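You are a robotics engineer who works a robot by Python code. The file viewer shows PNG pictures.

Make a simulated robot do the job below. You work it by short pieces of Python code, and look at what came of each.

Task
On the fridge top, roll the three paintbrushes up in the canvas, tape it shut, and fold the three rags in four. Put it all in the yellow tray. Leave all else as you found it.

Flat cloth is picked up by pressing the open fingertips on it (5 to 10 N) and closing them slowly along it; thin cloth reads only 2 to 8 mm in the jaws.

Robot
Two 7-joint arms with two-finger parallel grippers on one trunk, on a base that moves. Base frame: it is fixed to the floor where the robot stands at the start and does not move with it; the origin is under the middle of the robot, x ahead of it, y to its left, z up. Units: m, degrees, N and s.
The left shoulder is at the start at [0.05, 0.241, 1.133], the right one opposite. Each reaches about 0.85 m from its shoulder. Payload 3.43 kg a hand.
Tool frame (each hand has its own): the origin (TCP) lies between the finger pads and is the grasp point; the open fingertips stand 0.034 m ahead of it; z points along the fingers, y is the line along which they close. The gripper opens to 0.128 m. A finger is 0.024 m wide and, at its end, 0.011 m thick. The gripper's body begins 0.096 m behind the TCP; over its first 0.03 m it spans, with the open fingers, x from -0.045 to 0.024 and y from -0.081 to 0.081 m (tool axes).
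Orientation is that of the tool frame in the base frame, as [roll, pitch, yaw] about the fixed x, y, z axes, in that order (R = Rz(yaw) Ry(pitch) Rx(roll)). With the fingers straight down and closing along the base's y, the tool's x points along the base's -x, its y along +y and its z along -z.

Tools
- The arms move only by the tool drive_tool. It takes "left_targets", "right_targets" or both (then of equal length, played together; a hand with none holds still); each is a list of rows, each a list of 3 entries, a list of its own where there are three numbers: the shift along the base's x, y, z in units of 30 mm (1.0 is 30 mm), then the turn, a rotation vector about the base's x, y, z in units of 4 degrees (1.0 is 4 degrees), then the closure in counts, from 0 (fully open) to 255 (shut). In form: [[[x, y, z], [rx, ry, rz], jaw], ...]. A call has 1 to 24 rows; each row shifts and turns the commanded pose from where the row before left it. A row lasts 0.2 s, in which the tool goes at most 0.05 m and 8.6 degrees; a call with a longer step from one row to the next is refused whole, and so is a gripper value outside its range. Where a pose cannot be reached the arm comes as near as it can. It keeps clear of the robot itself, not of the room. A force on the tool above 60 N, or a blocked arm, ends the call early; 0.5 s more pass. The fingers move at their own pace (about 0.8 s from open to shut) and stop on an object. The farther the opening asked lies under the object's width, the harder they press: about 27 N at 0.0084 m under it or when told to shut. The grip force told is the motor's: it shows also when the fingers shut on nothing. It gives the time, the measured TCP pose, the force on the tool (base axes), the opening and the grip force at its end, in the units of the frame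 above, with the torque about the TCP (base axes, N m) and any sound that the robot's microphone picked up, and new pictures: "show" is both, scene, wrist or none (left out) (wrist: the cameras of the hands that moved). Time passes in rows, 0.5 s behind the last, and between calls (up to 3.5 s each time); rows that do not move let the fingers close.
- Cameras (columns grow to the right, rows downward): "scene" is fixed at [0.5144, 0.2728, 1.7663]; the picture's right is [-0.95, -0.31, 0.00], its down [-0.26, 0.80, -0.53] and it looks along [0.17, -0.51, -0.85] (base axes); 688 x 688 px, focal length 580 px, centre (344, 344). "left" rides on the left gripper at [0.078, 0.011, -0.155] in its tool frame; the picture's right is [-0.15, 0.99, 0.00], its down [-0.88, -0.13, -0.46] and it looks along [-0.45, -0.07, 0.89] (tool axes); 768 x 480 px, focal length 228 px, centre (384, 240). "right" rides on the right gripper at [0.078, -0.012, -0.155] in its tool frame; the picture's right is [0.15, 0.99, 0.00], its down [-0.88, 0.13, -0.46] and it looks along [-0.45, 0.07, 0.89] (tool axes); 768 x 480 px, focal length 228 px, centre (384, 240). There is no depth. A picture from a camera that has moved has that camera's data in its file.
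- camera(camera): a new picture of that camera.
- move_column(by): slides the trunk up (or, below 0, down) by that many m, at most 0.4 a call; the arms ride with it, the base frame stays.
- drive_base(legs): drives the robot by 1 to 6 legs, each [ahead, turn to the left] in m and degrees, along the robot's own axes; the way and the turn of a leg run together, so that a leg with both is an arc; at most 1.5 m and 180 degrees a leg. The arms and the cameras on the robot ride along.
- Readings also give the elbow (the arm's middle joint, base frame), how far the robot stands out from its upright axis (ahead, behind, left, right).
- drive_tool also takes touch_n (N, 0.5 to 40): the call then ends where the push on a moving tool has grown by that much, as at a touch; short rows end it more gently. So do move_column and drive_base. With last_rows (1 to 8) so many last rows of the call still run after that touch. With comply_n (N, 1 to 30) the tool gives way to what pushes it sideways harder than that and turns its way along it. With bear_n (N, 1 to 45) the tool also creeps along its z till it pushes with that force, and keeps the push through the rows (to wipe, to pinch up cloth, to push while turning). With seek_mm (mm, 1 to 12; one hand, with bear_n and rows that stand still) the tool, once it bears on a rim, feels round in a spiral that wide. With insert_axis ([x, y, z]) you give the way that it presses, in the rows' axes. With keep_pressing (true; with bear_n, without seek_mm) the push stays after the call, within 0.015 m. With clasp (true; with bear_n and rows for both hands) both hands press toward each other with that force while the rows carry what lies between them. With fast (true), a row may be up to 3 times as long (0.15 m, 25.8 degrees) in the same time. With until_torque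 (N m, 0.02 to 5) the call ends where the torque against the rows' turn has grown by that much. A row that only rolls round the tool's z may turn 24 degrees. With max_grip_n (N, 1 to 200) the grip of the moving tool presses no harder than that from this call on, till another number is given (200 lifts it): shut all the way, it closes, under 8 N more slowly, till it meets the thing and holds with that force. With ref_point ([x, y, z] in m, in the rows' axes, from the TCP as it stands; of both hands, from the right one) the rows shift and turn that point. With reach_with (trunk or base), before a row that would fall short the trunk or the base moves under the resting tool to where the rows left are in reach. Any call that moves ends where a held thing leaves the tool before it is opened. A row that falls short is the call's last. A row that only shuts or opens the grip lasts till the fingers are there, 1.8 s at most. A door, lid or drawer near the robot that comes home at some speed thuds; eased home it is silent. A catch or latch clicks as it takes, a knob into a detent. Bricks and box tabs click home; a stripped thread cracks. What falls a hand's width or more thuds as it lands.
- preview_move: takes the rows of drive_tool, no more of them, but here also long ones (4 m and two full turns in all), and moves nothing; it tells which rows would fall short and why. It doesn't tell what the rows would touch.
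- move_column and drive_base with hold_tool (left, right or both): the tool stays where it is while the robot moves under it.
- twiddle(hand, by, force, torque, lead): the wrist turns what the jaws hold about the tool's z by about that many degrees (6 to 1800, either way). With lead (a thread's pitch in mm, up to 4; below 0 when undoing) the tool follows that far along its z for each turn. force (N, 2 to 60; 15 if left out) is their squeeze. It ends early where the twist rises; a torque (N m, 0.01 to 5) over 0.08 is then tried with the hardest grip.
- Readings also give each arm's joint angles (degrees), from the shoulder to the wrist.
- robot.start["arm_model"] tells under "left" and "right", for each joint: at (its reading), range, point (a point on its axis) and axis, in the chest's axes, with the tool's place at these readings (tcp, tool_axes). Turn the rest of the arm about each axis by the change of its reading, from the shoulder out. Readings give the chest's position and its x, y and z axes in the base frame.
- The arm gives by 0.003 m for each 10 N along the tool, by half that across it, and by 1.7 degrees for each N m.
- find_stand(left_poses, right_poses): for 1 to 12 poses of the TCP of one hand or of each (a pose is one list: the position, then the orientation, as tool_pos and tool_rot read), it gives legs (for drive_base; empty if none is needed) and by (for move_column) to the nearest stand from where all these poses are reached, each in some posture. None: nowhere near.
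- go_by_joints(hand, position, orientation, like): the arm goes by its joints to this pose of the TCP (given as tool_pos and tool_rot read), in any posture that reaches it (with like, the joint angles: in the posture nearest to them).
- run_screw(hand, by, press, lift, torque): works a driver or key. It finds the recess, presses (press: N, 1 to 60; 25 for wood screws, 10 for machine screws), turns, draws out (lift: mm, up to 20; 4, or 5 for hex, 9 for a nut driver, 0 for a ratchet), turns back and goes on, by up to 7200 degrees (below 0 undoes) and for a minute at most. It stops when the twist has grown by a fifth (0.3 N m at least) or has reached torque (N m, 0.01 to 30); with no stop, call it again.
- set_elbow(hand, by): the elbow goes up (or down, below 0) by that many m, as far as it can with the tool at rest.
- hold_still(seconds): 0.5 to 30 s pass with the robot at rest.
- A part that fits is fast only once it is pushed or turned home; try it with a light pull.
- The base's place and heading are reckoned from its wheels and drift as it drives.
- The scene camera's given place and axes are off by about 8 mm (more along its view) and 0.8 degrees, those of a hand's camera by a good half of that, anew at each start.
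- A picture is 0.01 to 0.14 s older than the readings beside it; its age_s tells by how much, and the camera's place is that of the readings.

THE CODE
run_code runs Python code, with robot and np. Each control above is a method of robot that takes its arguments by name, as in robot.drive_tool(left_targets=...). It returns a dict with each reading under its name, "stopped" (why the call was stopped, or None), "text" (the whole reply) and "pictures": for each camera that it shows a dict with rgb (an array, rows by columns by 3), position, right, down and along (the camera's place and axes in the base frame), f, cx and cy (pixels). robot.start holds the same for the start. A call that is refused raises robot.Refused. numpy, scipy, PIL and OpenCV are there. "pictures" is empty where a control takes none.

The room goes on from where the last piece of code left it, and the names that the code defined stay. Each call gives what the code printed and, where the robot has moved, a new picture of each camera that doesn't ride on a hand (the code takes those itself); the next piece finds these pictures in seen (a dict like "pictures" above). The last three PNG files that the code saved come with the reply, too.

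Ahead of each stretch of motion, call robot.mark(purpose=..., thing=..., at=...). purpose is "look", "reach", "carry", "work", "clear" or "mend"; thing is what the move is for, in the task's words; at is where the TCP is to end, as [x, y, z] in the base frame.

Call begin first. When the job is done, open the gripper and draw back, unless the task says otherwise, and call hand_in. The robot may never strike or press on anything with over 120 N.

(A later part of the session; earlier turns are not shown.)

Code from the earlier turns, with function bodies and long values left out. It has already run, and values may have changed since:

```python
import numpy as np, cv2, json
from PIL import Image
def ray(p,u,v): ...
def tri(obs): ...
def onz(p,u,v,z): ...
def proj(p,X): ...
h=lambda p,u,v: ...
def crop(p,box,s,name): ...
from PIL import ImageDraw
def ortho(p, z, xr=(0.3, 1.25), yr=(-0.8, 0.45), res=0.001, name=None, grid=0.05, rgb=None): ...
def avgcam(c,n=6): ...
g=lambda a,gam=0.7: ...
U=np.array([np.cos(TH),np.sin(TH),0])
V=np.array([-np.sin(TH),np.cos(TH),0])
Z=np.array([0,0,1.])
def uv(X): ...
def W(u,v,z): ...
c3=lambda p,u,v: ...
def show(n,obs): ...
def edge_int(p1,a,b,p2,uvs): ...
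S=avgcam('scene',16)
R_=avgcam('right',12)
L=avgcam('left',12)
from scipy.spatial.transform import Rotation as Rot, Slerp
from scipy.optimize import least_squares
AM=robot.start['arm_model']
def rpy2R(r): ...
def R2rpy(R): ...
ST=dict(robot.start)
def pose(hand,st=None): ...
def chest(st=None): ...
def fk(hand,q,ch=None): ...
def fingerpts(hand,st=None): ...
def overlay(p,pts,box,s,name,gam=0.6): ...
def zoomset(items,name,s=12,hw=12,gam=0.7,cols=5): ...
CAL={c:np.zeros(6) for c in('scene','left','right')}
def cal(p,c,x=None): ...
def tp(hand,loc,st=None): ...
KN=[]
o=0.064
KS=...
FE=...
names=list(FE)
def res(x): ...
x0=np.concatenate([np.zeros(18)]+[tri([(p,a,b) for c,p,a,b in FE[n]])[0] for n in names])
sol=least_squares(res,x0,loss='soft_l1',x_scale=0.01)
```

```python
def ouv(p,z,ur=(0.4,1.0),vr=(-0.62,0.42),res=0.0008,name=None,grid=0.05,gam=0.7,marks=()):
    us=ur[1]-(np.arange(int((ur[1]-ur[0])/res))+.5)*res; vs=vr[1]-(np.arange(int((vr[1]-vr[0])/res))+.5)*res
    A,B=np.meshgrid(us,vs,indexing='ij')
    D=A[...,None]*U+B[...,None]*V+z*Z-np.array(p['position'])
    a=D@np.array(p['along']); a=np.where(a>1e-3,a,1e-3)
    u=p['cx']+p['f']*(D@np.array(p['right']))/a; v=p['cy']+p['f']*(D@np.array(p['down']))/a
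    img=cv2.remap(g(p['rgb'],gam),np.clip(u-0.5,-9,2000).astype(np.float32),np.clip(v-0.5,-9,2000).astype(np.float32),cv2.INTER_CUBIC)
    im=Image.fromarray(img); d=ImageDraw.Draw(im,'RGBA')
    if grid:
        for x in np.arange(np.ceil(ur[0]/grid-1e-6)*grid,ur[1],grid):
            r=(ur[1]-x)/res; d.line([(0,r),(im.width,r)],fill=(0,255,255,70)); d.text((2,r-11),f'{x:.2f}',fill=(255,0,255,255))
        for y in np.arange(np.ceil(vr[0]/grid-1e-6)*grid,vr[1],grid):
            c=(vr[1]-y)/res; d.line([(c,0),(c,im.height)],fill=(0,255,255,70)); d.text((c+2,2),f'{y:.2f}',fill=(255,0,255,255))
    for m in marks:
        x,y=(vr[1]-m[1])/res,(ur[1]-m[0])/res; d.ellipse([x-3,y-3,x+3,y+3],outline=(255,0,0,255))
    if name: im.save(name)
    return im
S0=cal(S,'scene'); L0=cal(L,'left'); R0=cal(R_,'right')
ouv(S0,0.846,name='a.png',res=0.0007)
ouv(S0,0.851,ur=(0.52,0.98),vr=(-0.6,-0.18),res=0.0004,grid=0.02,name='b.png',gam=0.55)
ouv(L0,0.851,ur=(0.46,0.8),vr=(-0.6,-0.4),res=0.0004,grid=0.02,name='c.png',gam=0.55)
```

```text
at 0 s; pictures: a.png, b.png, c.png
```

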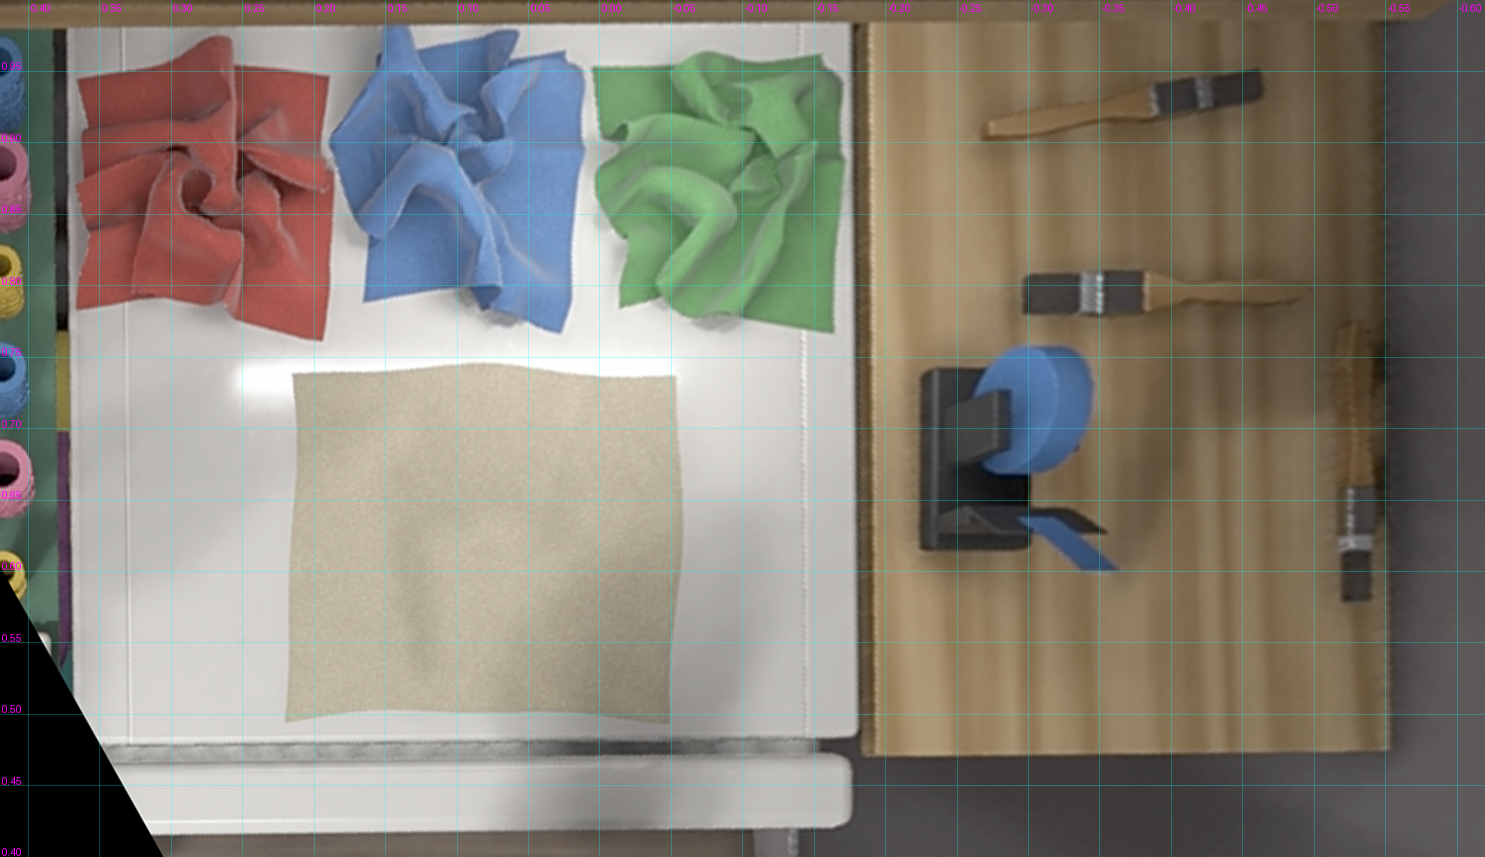

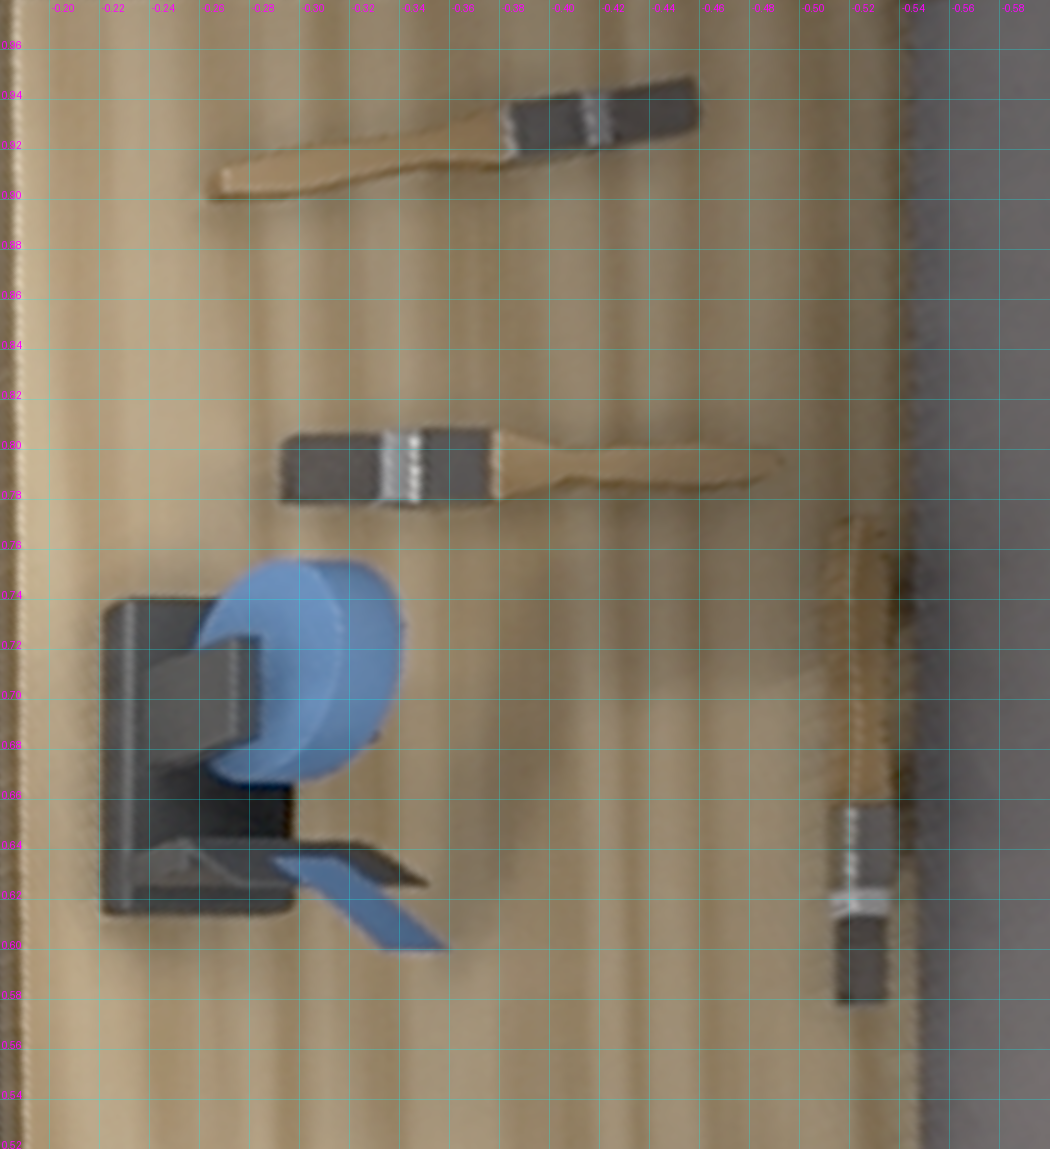

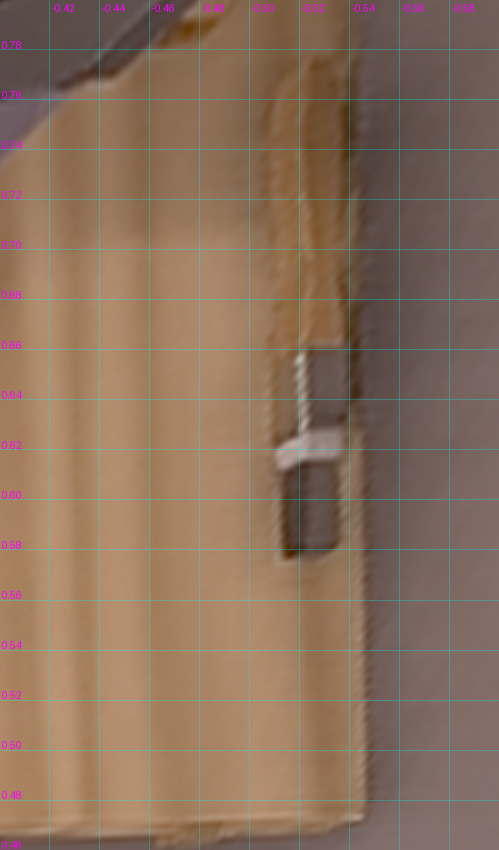

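```python
def upd(r,pr=True):
    global ST
    for k,v in r.items():
        if k not in('pictures','text'): ST[k]=v
    if pr: brief(r)
    return r
def brief(r=None):
    s=ST
    if r is not None and r.get('stopped'): print('STOPPED',r['stopped'])
    for hd in('left','right'):
        p,R=pose(hd)
        print(hd,'tip',uv(p+0.034*R[:,2]),'z',uv(R[:,2]).round(2),'x',uv(R[:,0]).round(2),'open',s[hd+'_opening'],'g',s[hd+'_grasp_force'],'F',uv(s[hd+'_force']).round(1),'elb',uv(s[hd+'_elbow']).round(2),'q',np.round(s[hd+'_joint angles']).astype(int).tolist())
    print('t',s['clock'],'chest',s['chest position'])
    if r is not None:
        known=('clock','left_','right_','trunk travel','robot x','stands out','chest')
        for ln in r['text'].split('\n'):
            if not ln.startswith(known): print('  >',ln)
robot.mark(purpose='reach',thing='paintbrushes',at=[0.3316,-0.4131,1.2366])
r=upd(robot.move_column(by=0.05))
print(r['text'])
L1=cal(avgcam('left',3),'left');R1=cal(avgcam('right',3),'right')
for nm,p in (('a',L1),('b',R1)):
    im=Image.fromarray(g(p['rgb'],0.8)).crop((200,0,700,320)).resize((1500,960),Image.BICUBIC); im.save(nm+'.png')
```

```text
left tip [0.3697 0.0497 1.1749] z [-0. -0. -1.] x [-0.98 -0.19  0.  ] open 0.1279 g 0.1 F [-2.  -0.4  0.7] elb [0.22 0.31 1.4 ] q [134, 8, -96, 81, -47, 97, -106]
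right tip [ 0.4016 -0.346   1.2021] z [ 0. -0. -1.] x [-0.98 -0.18  0.  ] open 0.1279 g 0.0 F [-0.8 -0.1  1.1] elb [ 0.13 -0.45  1.4 ] q [7, 134, 11, 96, 137, -100, 12]
t 1.2 chest [0.0002, -0.0001, 1.1837]
clock: 1.2
left_tool_pos: [0.3727, -0.0184, 1.2089]
left_tool_rot: [-179.9, -0.2, -179.8]
left_force: [-2.0, 0.0, 0.7]
left_moment: [0.09, -0.41, -0.1]
left_opening: 0.1279
left_grasp_force: 0.1
left_joint angles: [133.6, 7.5, -96.2, 81.0, -47.1, 96.8, -106.1]
left_elbow: [0.276, 0.262, 1.396]
right_tool_pos: [0.3318, -0.4134, 1.2361]
right_tool_rot: [-180.0, 0.0, -180.0]
right_force: [-0.8, 0.0, 1.1]
right_moment: [0.05, -0.5, -0.12]
right_opening: 0.1279
right_grasp_force: 0.0
right_joint angles: [7.1, 134.3, 10.8, 95.9, 136.7, -100.4, 12.0]
right_elbow: [0.043, -0.461, 1.403]
trunk travel left (down, up): [-0.355, 0.046]
robot x, y, heading: [0.0001, 0.0011, 0.0]
stands out: [0.42, 0.28, 0.32, 0.53]
chest position: [0.0002, -0.0001, 1.1837]
chest axes: [[1.0, 0.0, -0.0002], [0.0, 1.0, 0.0001], [0.0002, -0.0001, 1.0]]
at 1 s; pictures: scene, a.png, b.png
```

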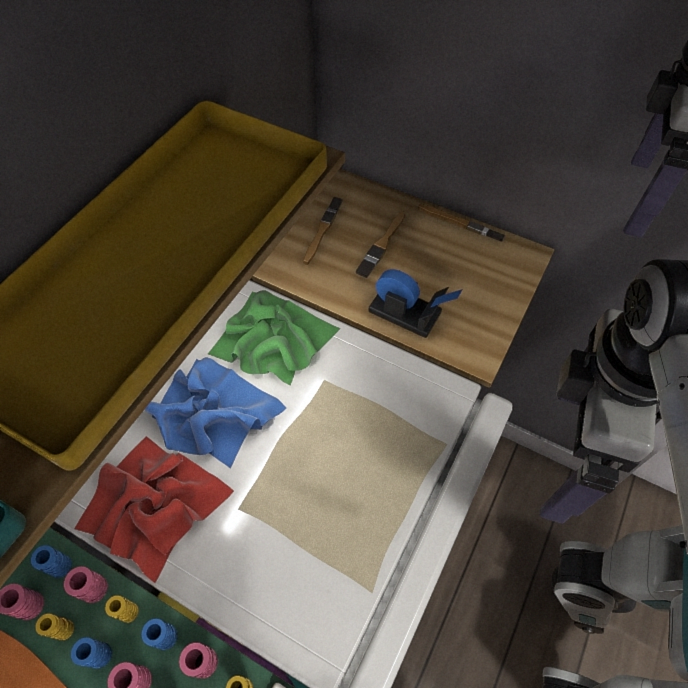

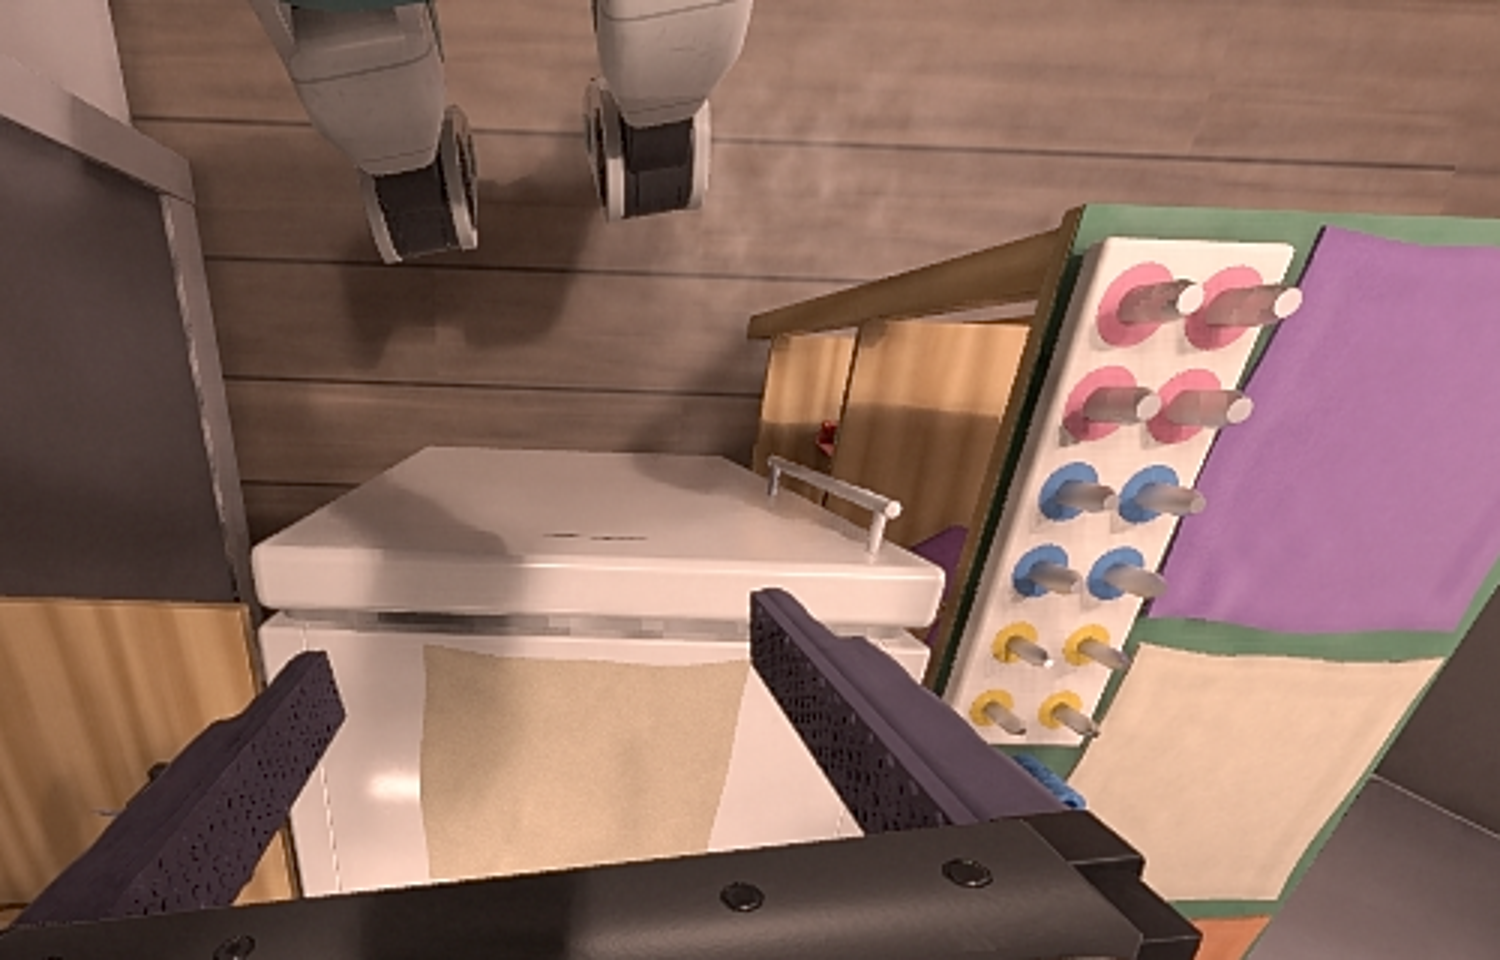

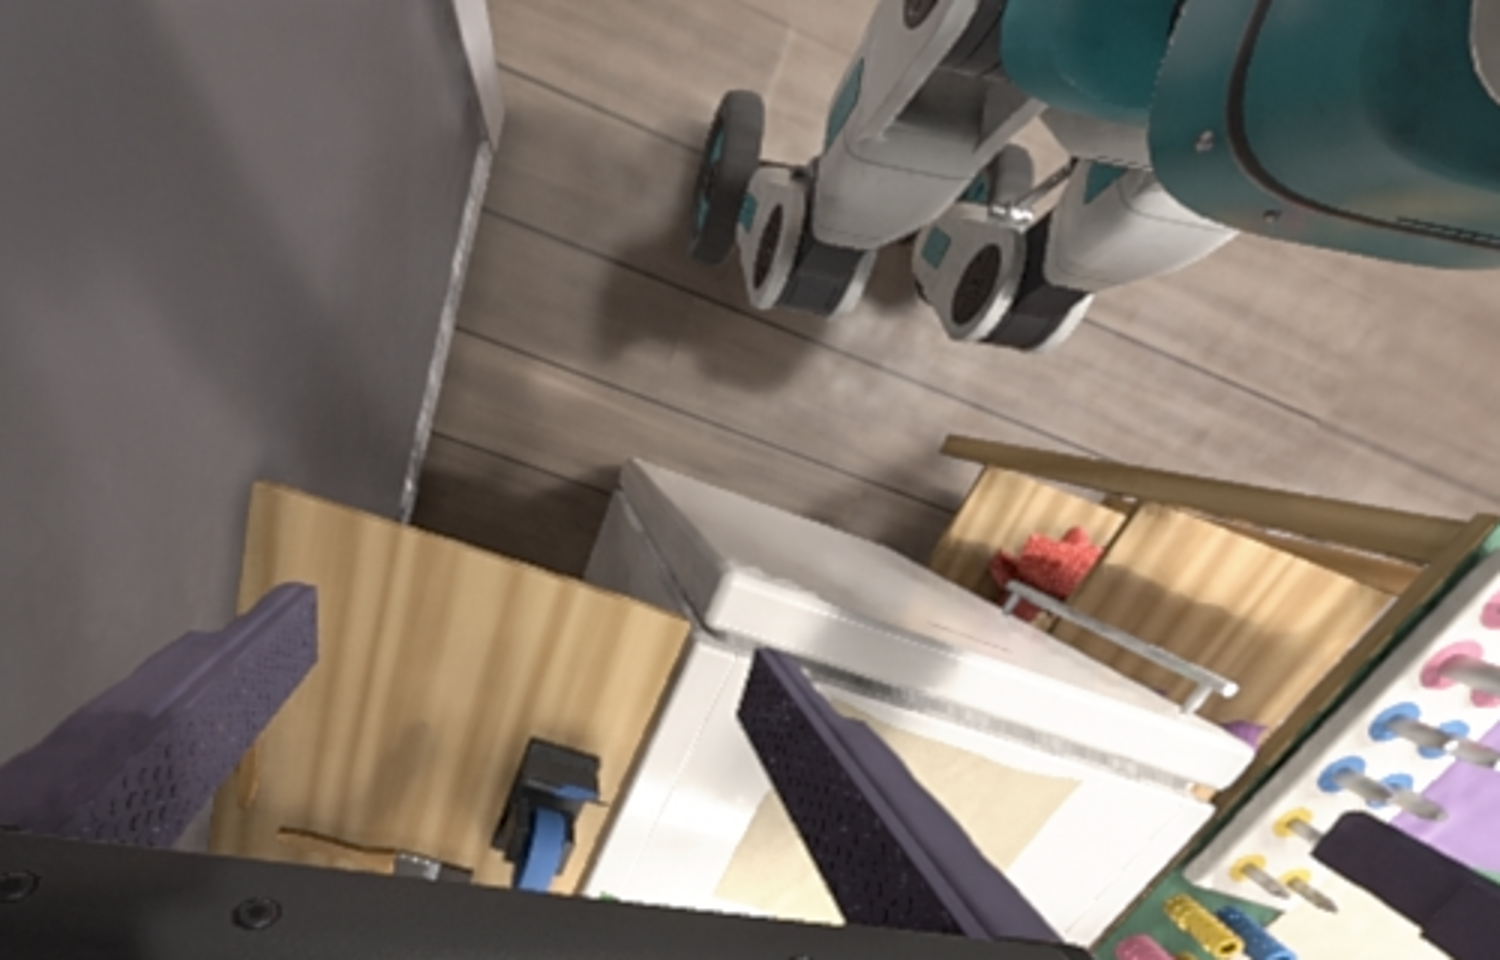

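```python
show('kneeR',[c3(L1,390,263),c3(R1,765,309)])
show('kneeL',[c3(L1,615,222),c3(R1,962,340)])
robot.mark(purpose='reach',thing='paintbrushes',at=[0.502,-0.413,1.236])
r=upd(robot.drive_base(legs=[[0.17,0]]))
print(r['text'])
S2=avgcam('scene',8); L2=avgcam('left',6); R2=avgcam('right',6)
print({k:v for k,v in S2.items() if k!='rgb'})
Image.fromarray(g(L2['rgb'],0.7)).resize((1536,960),Image.BICUBIC).save('a.png')
Image.fromarray(g(R2['rgb'],0.7)).resize((1536,960),Image.BICUBIC).save('b.png')
overlay(cal(S2,'scene'),np.vstack([fingerpts('left'),fingerpts('right')]),(330,60,630,520),3,'c.png')
```

```text
kneeR [ 0.1591 -0.1746  0.4348] uv [ 0.1883 -0.1427  0.4348] [0.0006, 0.0006]
kneeL [0.1531 0.0868 0.4084] uv [0.1347 0.1132 0.4084] [0.0009, 0.0009]
STOPPED stopped in leg 1: the robot was blocked (base on something outside, ahead, 0.04 m up); the commanded pose is now the measured one
left tip [0.4907 0.07   1.1754] z [-0. -0. -1.] x [-0.98 -0.18  0.  ] open 0.1279 g 0.0 F [-0.8 -1.3  1.7] elb [0.35 0.33 1.4 ] q [134, 8, -96, 81, -47, 97, -106]
right tip [ 0.5213 -0.3256  1.2024] z [ 0. -0. -1.] x [-0.98 -0.18  0.  ] open 0.1279 g 0.0 F [-0.2 -1.3  2.4] elb [ 0.25 -0.42  1.4 ] q [7, 134, 11, 96, 137, -100, 12]
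t 8.6 chest [0.1231, -0.0007, 1.1837]
  > stops so far: 1
  > stopped in leg 1: the robot was blocked (base on something outside, ahead, 0.04 m up); the commanded pose is now the measured one
clock: 8.6
left_tool_pos: [0.4954, -0.0205, 1.2094]
left_tool_rot: [-179.9, -0.2, -180.0]
left_force: [-1.0, -1.1, 1.7]
left_moment: [0.28, -0.07, -0.06]
left_opening: 0.1279
left_grasp_force: 0.0
left_joint angles: [133.7, 7.5, -96.2, 80.9, -47.1, 96.9, -106.1]
left_elbow: [0.4, 0.26, 1.396]
right_tool_pos: [0.4532, -0.4151, 1.2364]
right_tool_rot: [-180.0, 0.0, 179.8]
right_force: [-0.4, -1.2, 2.4]
right_moment: [0.1, -0.18, 0.08]
right_opening: 0.1279
right_grasp_force: 0.0
right_joint angles: [7.0, 134.3, 10.8, 95.9, 136.7, -100.5, 11.9]
right_elbow: [0.164, -0.461, 1.404]
trunk travel left (down, up): [-0.355, 0.046]
robot x, y, heading: [0.122, 0.0008, -0.4]
stands out: [0.42, 0.28, 0.32, 0.53]
chest position: [0.1231, -0.0007, 1.1837]
chest axes: [[1.0, -0.0036, -0.0002], [0.0036, 1.0, 0.0], [0.0002, 0.0, 1.0]]
stops so far: 1
stopped in leg 1: the robot was blocked (base on something outside, ahead, 0.04 m up); the commanded pose is now the measured one
{'position': array([0.5144, 0.2728, 1.7663]), 'right': array([-0.95  , -0.3123,  0.    ]), 'down': array([-0.2643,  0.804 , -0.5326]), 'along': array([ 0.1664, -0.506 , -0.8464]), 'f': 580.2, 'cx': 344.0, 'cy': 344.0, 'age_s': 0.075}
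at 9 s; pictures: scene, a.png, b.png, c.png
```

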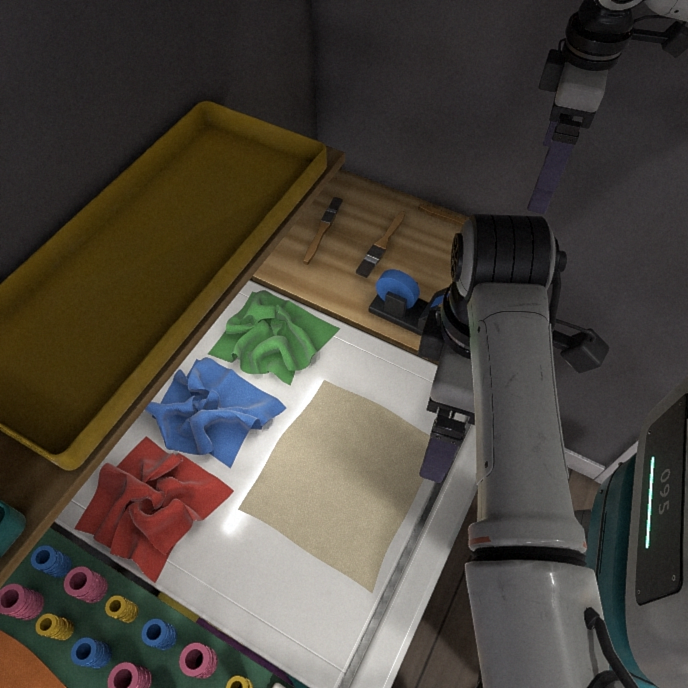

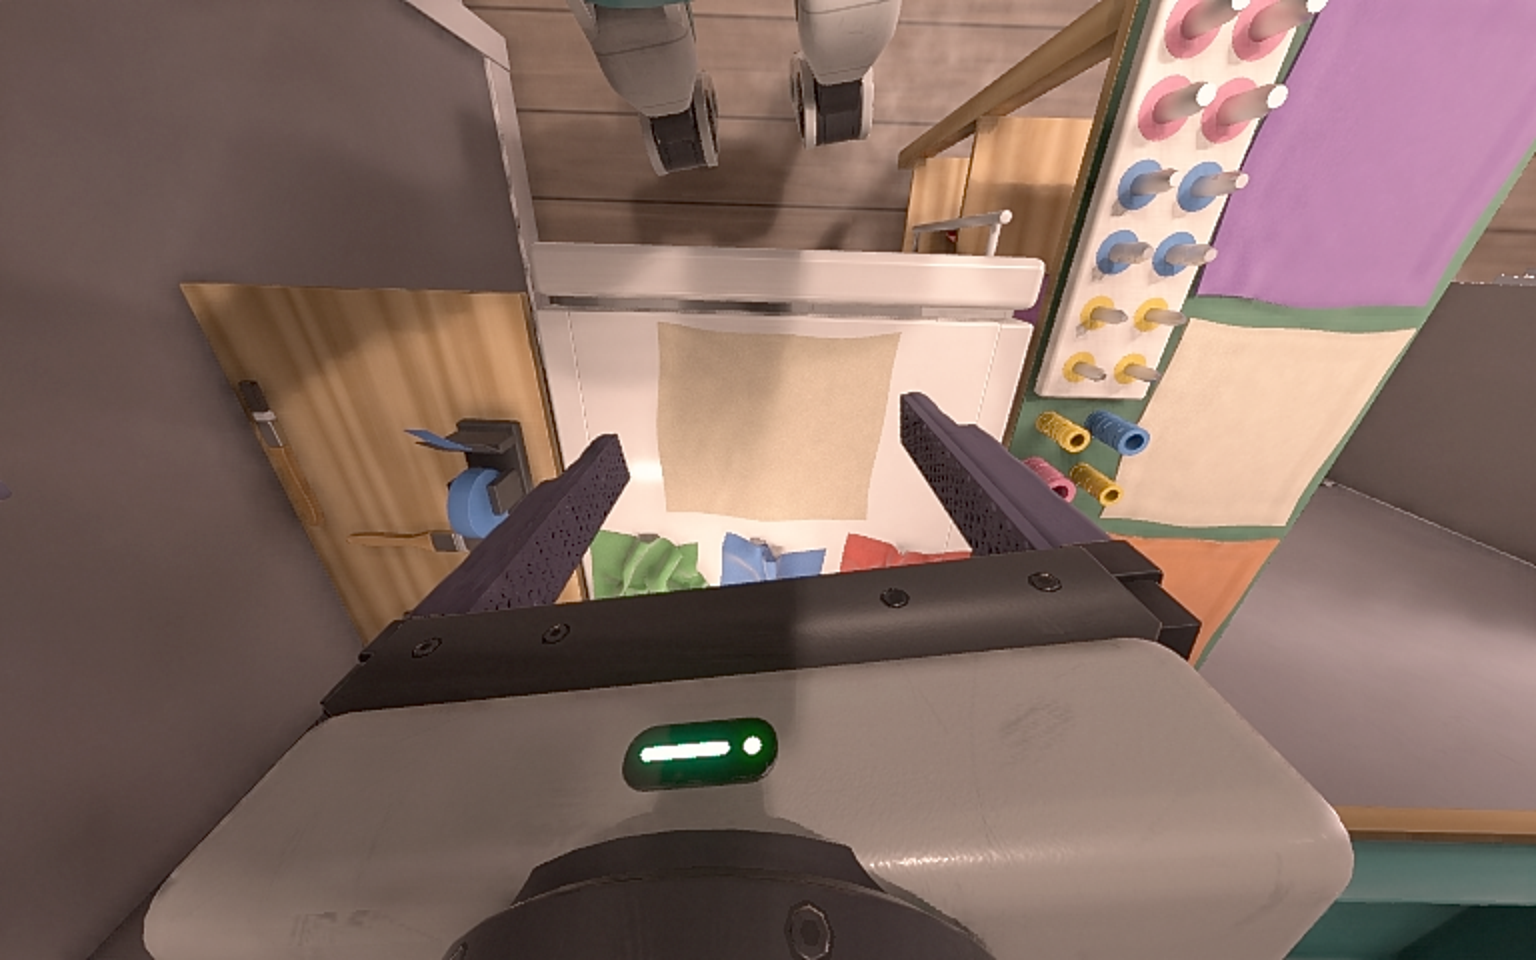

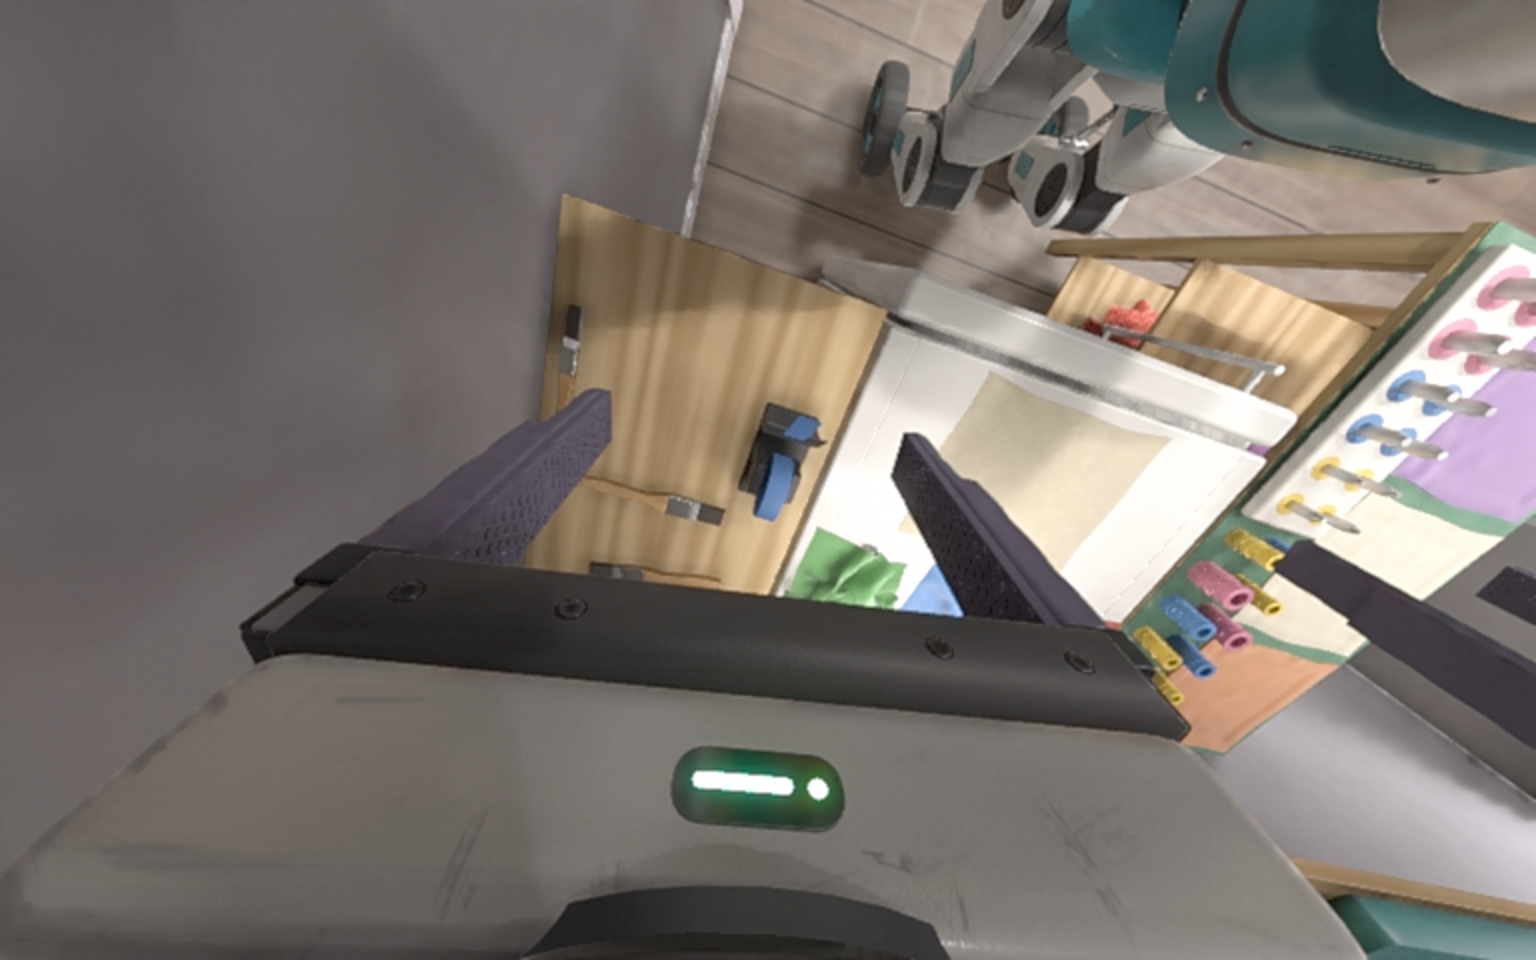

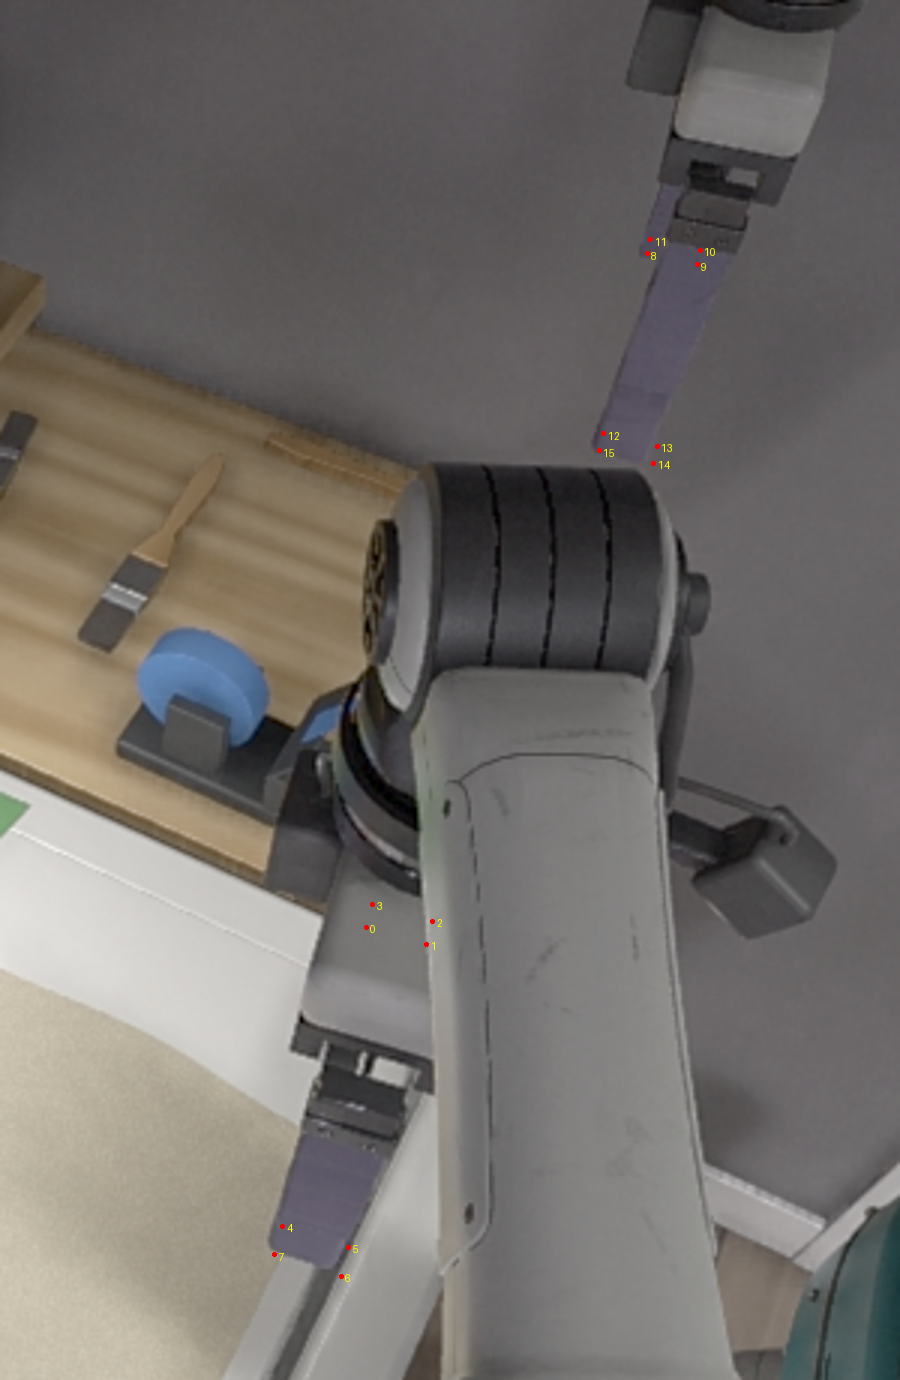

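```python
L2c=cal(L2,'left');R2c=cal(R2,'right')
FE2={}
feat={'cNR':(447.3,444.3),'cNL':(372.5,593.6),'cFR':(324.5,379.8),'cFL':(238.4,509.5),'rNR':(233.5,491),'bNL':(230.5,467.8),'gNR':(339.7,328.2),'gNL':(291,385)}
items=[]
for n,q in feat.items():
    X=onz(S0,*q,0.847); items.append((S,*q,n))
    for pp in(L2c,R2c):
        items.append((pp,*proj(pp,X),n))
for n,q in {'wNR':(554.6,249.5),'wNL':(490.5,384.3)}.items():
    X=onz(S0,*q,0.842); items.append((S,*q,n))
    for pp in(L2c,R2c): items.append((pp,*proj(pp,X),n))
zoomset(items,'a.png',s=12,hw=10,cols=6)
overlay(cal(S2,'scene'),fingerpts('left')[4:],(405,440,475,500),12,'b.png')
overlay(cal(S2,'scene'),fingerpts('right'),(515,120,585,220),10,'c.png')
```

```text
at 9 s; pictures: a.png, b.png, c.png
```

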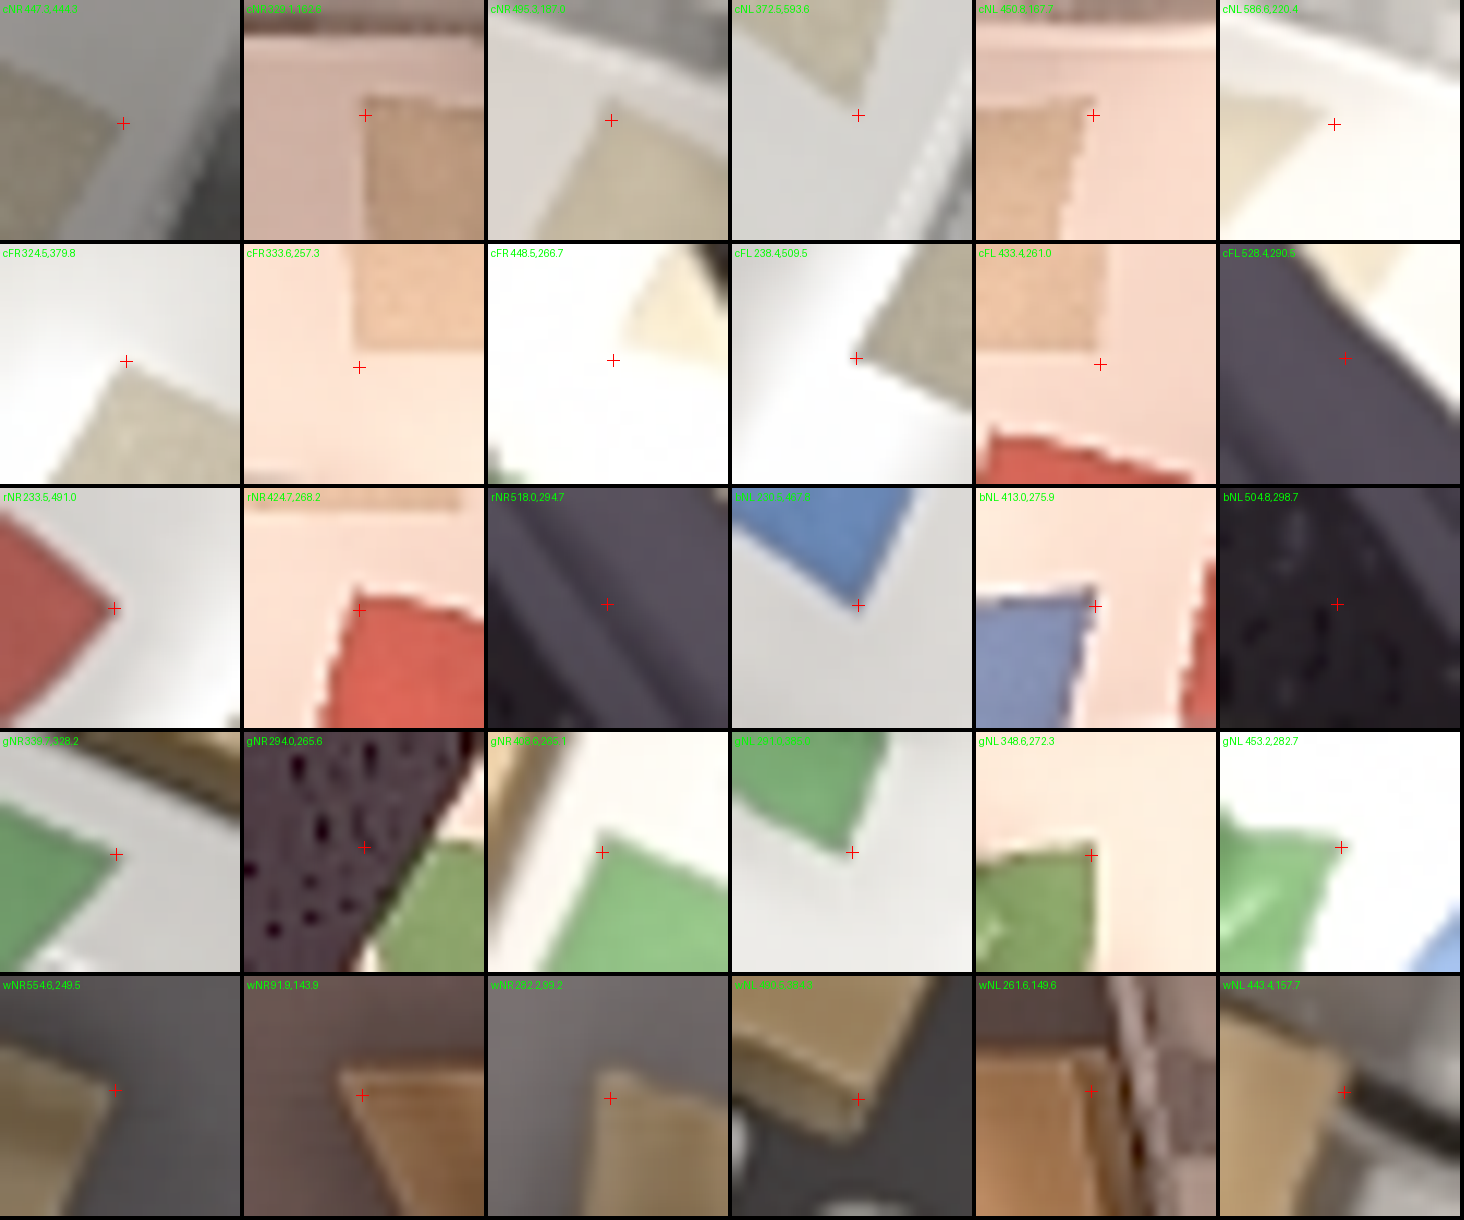

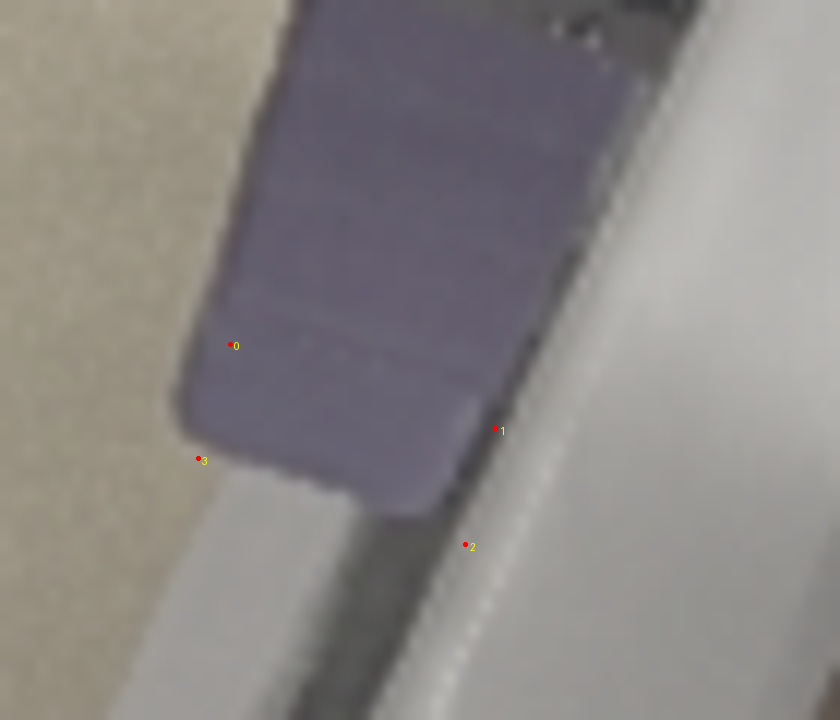

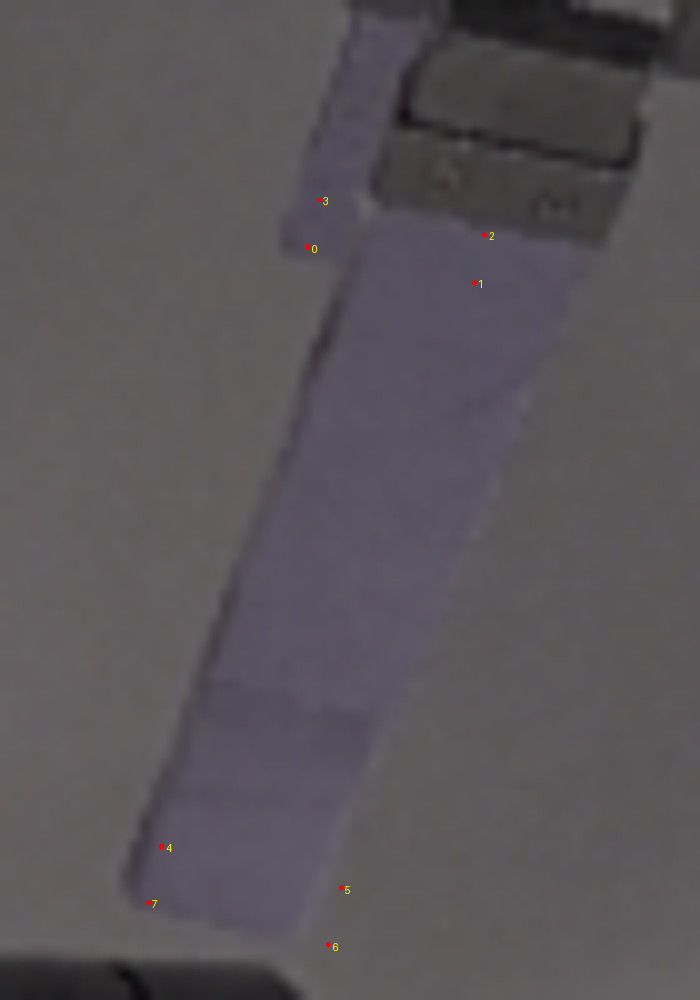

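```python
def shiftpic(p,T):
    Rz=Rot.from_rotvec([0,0,T[2]]).as_matrix(); q=dict(p)
    q['position']=Rz@np.array(p['position'])+[T[0],T[1],0]
    for k in('right','down','along'): q[k]=Rz@np.array(p[k])
    return q
def shiftpt(X,T): return Rot.from_rotvec([0,0,T[2]]).as_matrix()@X+[T[0],T[1],0]
def pr_(pp,n,z=0.847,q=None): return proj(pp,onz(S0,*(q or feat[n]),z))
off={'cNR':((-0.3,-1.7),(0,-1.9)),'cNL':((0,-1.6),(0,-1.5)),'cFR':((-0.3,-1.3),(0.6,-1.5)),'cFL':((-0.2,-1.1),None),'rNR':((-0.2,-1.5),None),'bNL':((0.1,-1.4),None),'gNR':(None,(0.1,-2.0)),'gNL':((0.2,-1.0),(0.3,-0.9))}
FEn={}
for n,(a,b) in off.items():
    ob=[('scene',S,*feat[n],0)]
    if a: ob.append(('left',L2,*(pr_(L2c,n)+a),0))
    if b: ob.append(('right',R2,*(pr_(R2c,n)+b),0))
    FEn[n]=ob
FEn['wNR']=[('scene',S,554.6,249.5,0),('left',L2,89.9,141.9,0),('right',R2,281.2,96.7,0)]
FEn['wNL']=[('scene',S,490.5,384.3,0),('left',L2,259.8,147.0,0),('right',R2,443.8,155,0)]
for n in FE:
    FEn.setdefault(n,[])
    have=any(o[0]=='scene' for o in FEn[n])
    for c,p,a,b in FE[n]:
        if c=='scene':
            if not have: FEn[n].append((c,p,a,b,0))
        else: FEn[n].append((c,p,a,b,1))
KS2=[('scene',S2,tp('left',[0,o+.009,.034]),(405+300/12,440+478/12),1.2),
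     ('scene',S2,tp('right',[0,o+.009,.034]),(515+212/10,120+920/10),1.2),
     ('scene',S2,tp('right',[-.011,-o,.034]),(515+284/10,120+251/10),0.8)]
names=list(FEn)
def res(x):
    C={c:x[6*i:6*i+6] for i,c in enumerate(('scene','left','right'))}; T=x[18:21]
    r=list(T/np.array([.005,.005,.005]))
    r+=list(C['scene']/np.array([.006,.006,.009,.008,.008,.008]))
    for c in('left','right'): r+=list(C[c]/np.array([.003,.003,.005,.005,.005,.005]))
    for c,p,X,q,s in KN+KS2: r+=list((proj(cal(p,c,C[c]),X)-q)/s)
    for c,p,X,q,s in KS: r+=list((proj(cal(p,c,C[c]),shiftpt(X,T))-q)/s)
    for i,n in enumerate(names):
        for c,p,a,b,old in FEn[n]:
            pp=cal(p,c,C[c]); pp=shiftpic(pp,T) if old else pp
            r+=list((proj(pp,x[21+3*i:24+3*i])-(a,b))/0.6)
    z=lambda n:x[23+3*names.index(n)]
    r+=[(z('cNR')-z(n))/.001 for n in('cNL','cFR','cFL','rNR','bNL','gNR','gNL')]+[(z('wNR')-z('wNL'))/.001]
    return np.array(r)
x0=np.concatenate([CAL['scene'],CAL['left'],CAL['right'],np.zeros(3)]+[tri([(p,a,b) for c,p,a,b,_ in FEn[n]])[0] for n in names])
sol=least_squares(res,x0,loss='soft_l1',x_scale=0.01)
for i,c in enumerate(('scene','left','right')): CAL[c]=sol.x[6*i:6*i+6]; print(c,(CAL[c][:3]*1000).round(1),np.degrees(CAL[c][3:]).round(2))
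print('T',sol.x[18:21]); rr=res(sol.x); print(rr.std(),np.abs(rr).max())
for i,n in enumerate(names): print(n,uv(sol.x[21+3*i:24+3*i]))
S0=cal(S,'scene'); L2c=cal(L2,'left');R2c=cal(R2,'right')
ims=[ouv(pp,0.852,ur=(0.52,0.98),vr=(-0.6,-0.18),res=0.0007,grid=0.02,gam=0.6) for pp in(S0,L2c,R2c)]
out=Image.new('RGB',(ims[0].width*3,ims[0].height))
for i,m in enumerate(ims): out.paste(m,(i*m.width,0))
out.save('a.png')
crop(dict(rgb=g(L2['rgb'],0.6)),(190,195,280,280),11,'b.png')
crop(dict(rgb=g(R2['rgb'],0.6)),(355,190,425,270),12,'c.png')
```

```text
scene [-0.3 -3.5 -1.4] [-0.38 -0.4  -0.48]
left [ 4.4  2.6 -4. ] [-0.05 -0.15 -0.14]
right [3.4 1.9 2.2] [-0.19  0.07  0.15]
T [-0.00398999 -0.00095119 -0.00048584]
0.4307946997094247 1.7592633491301988
cNR [ 0.4894 -0.0488  0.8472]
cNL [0.4901 0.2194 0.847 ]
cFR [ 0.7319 -0.054   0.8474]
cFL [0.7337 0.2141 0.8472]
rNR [0.7575 0.1934 0.8471]
bNL [0.7843 0.164  0.8472]
gNR [ 0.7628 -0.1647  0.8471]
gNL [ 0.7795 -0.0154  0.8474]
wNR [ 0.4703 -0.5576  0.8428]
wNL [ 0.4673 -0.195   0.8428]
b3 [ 0.5739 -0.5204  0.849 ]
htop [0.3741 0.321  0.8091]
hbot [0.3748 0.322  0.4704]
dbr [ 0.4197 -0.1788  0.0586]
tc [0.1805 0.3815 0.8358]
peg [0.2356 0.4121 0.908 ]
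at 9 s; pictures: a.png, b.png, c.png
```

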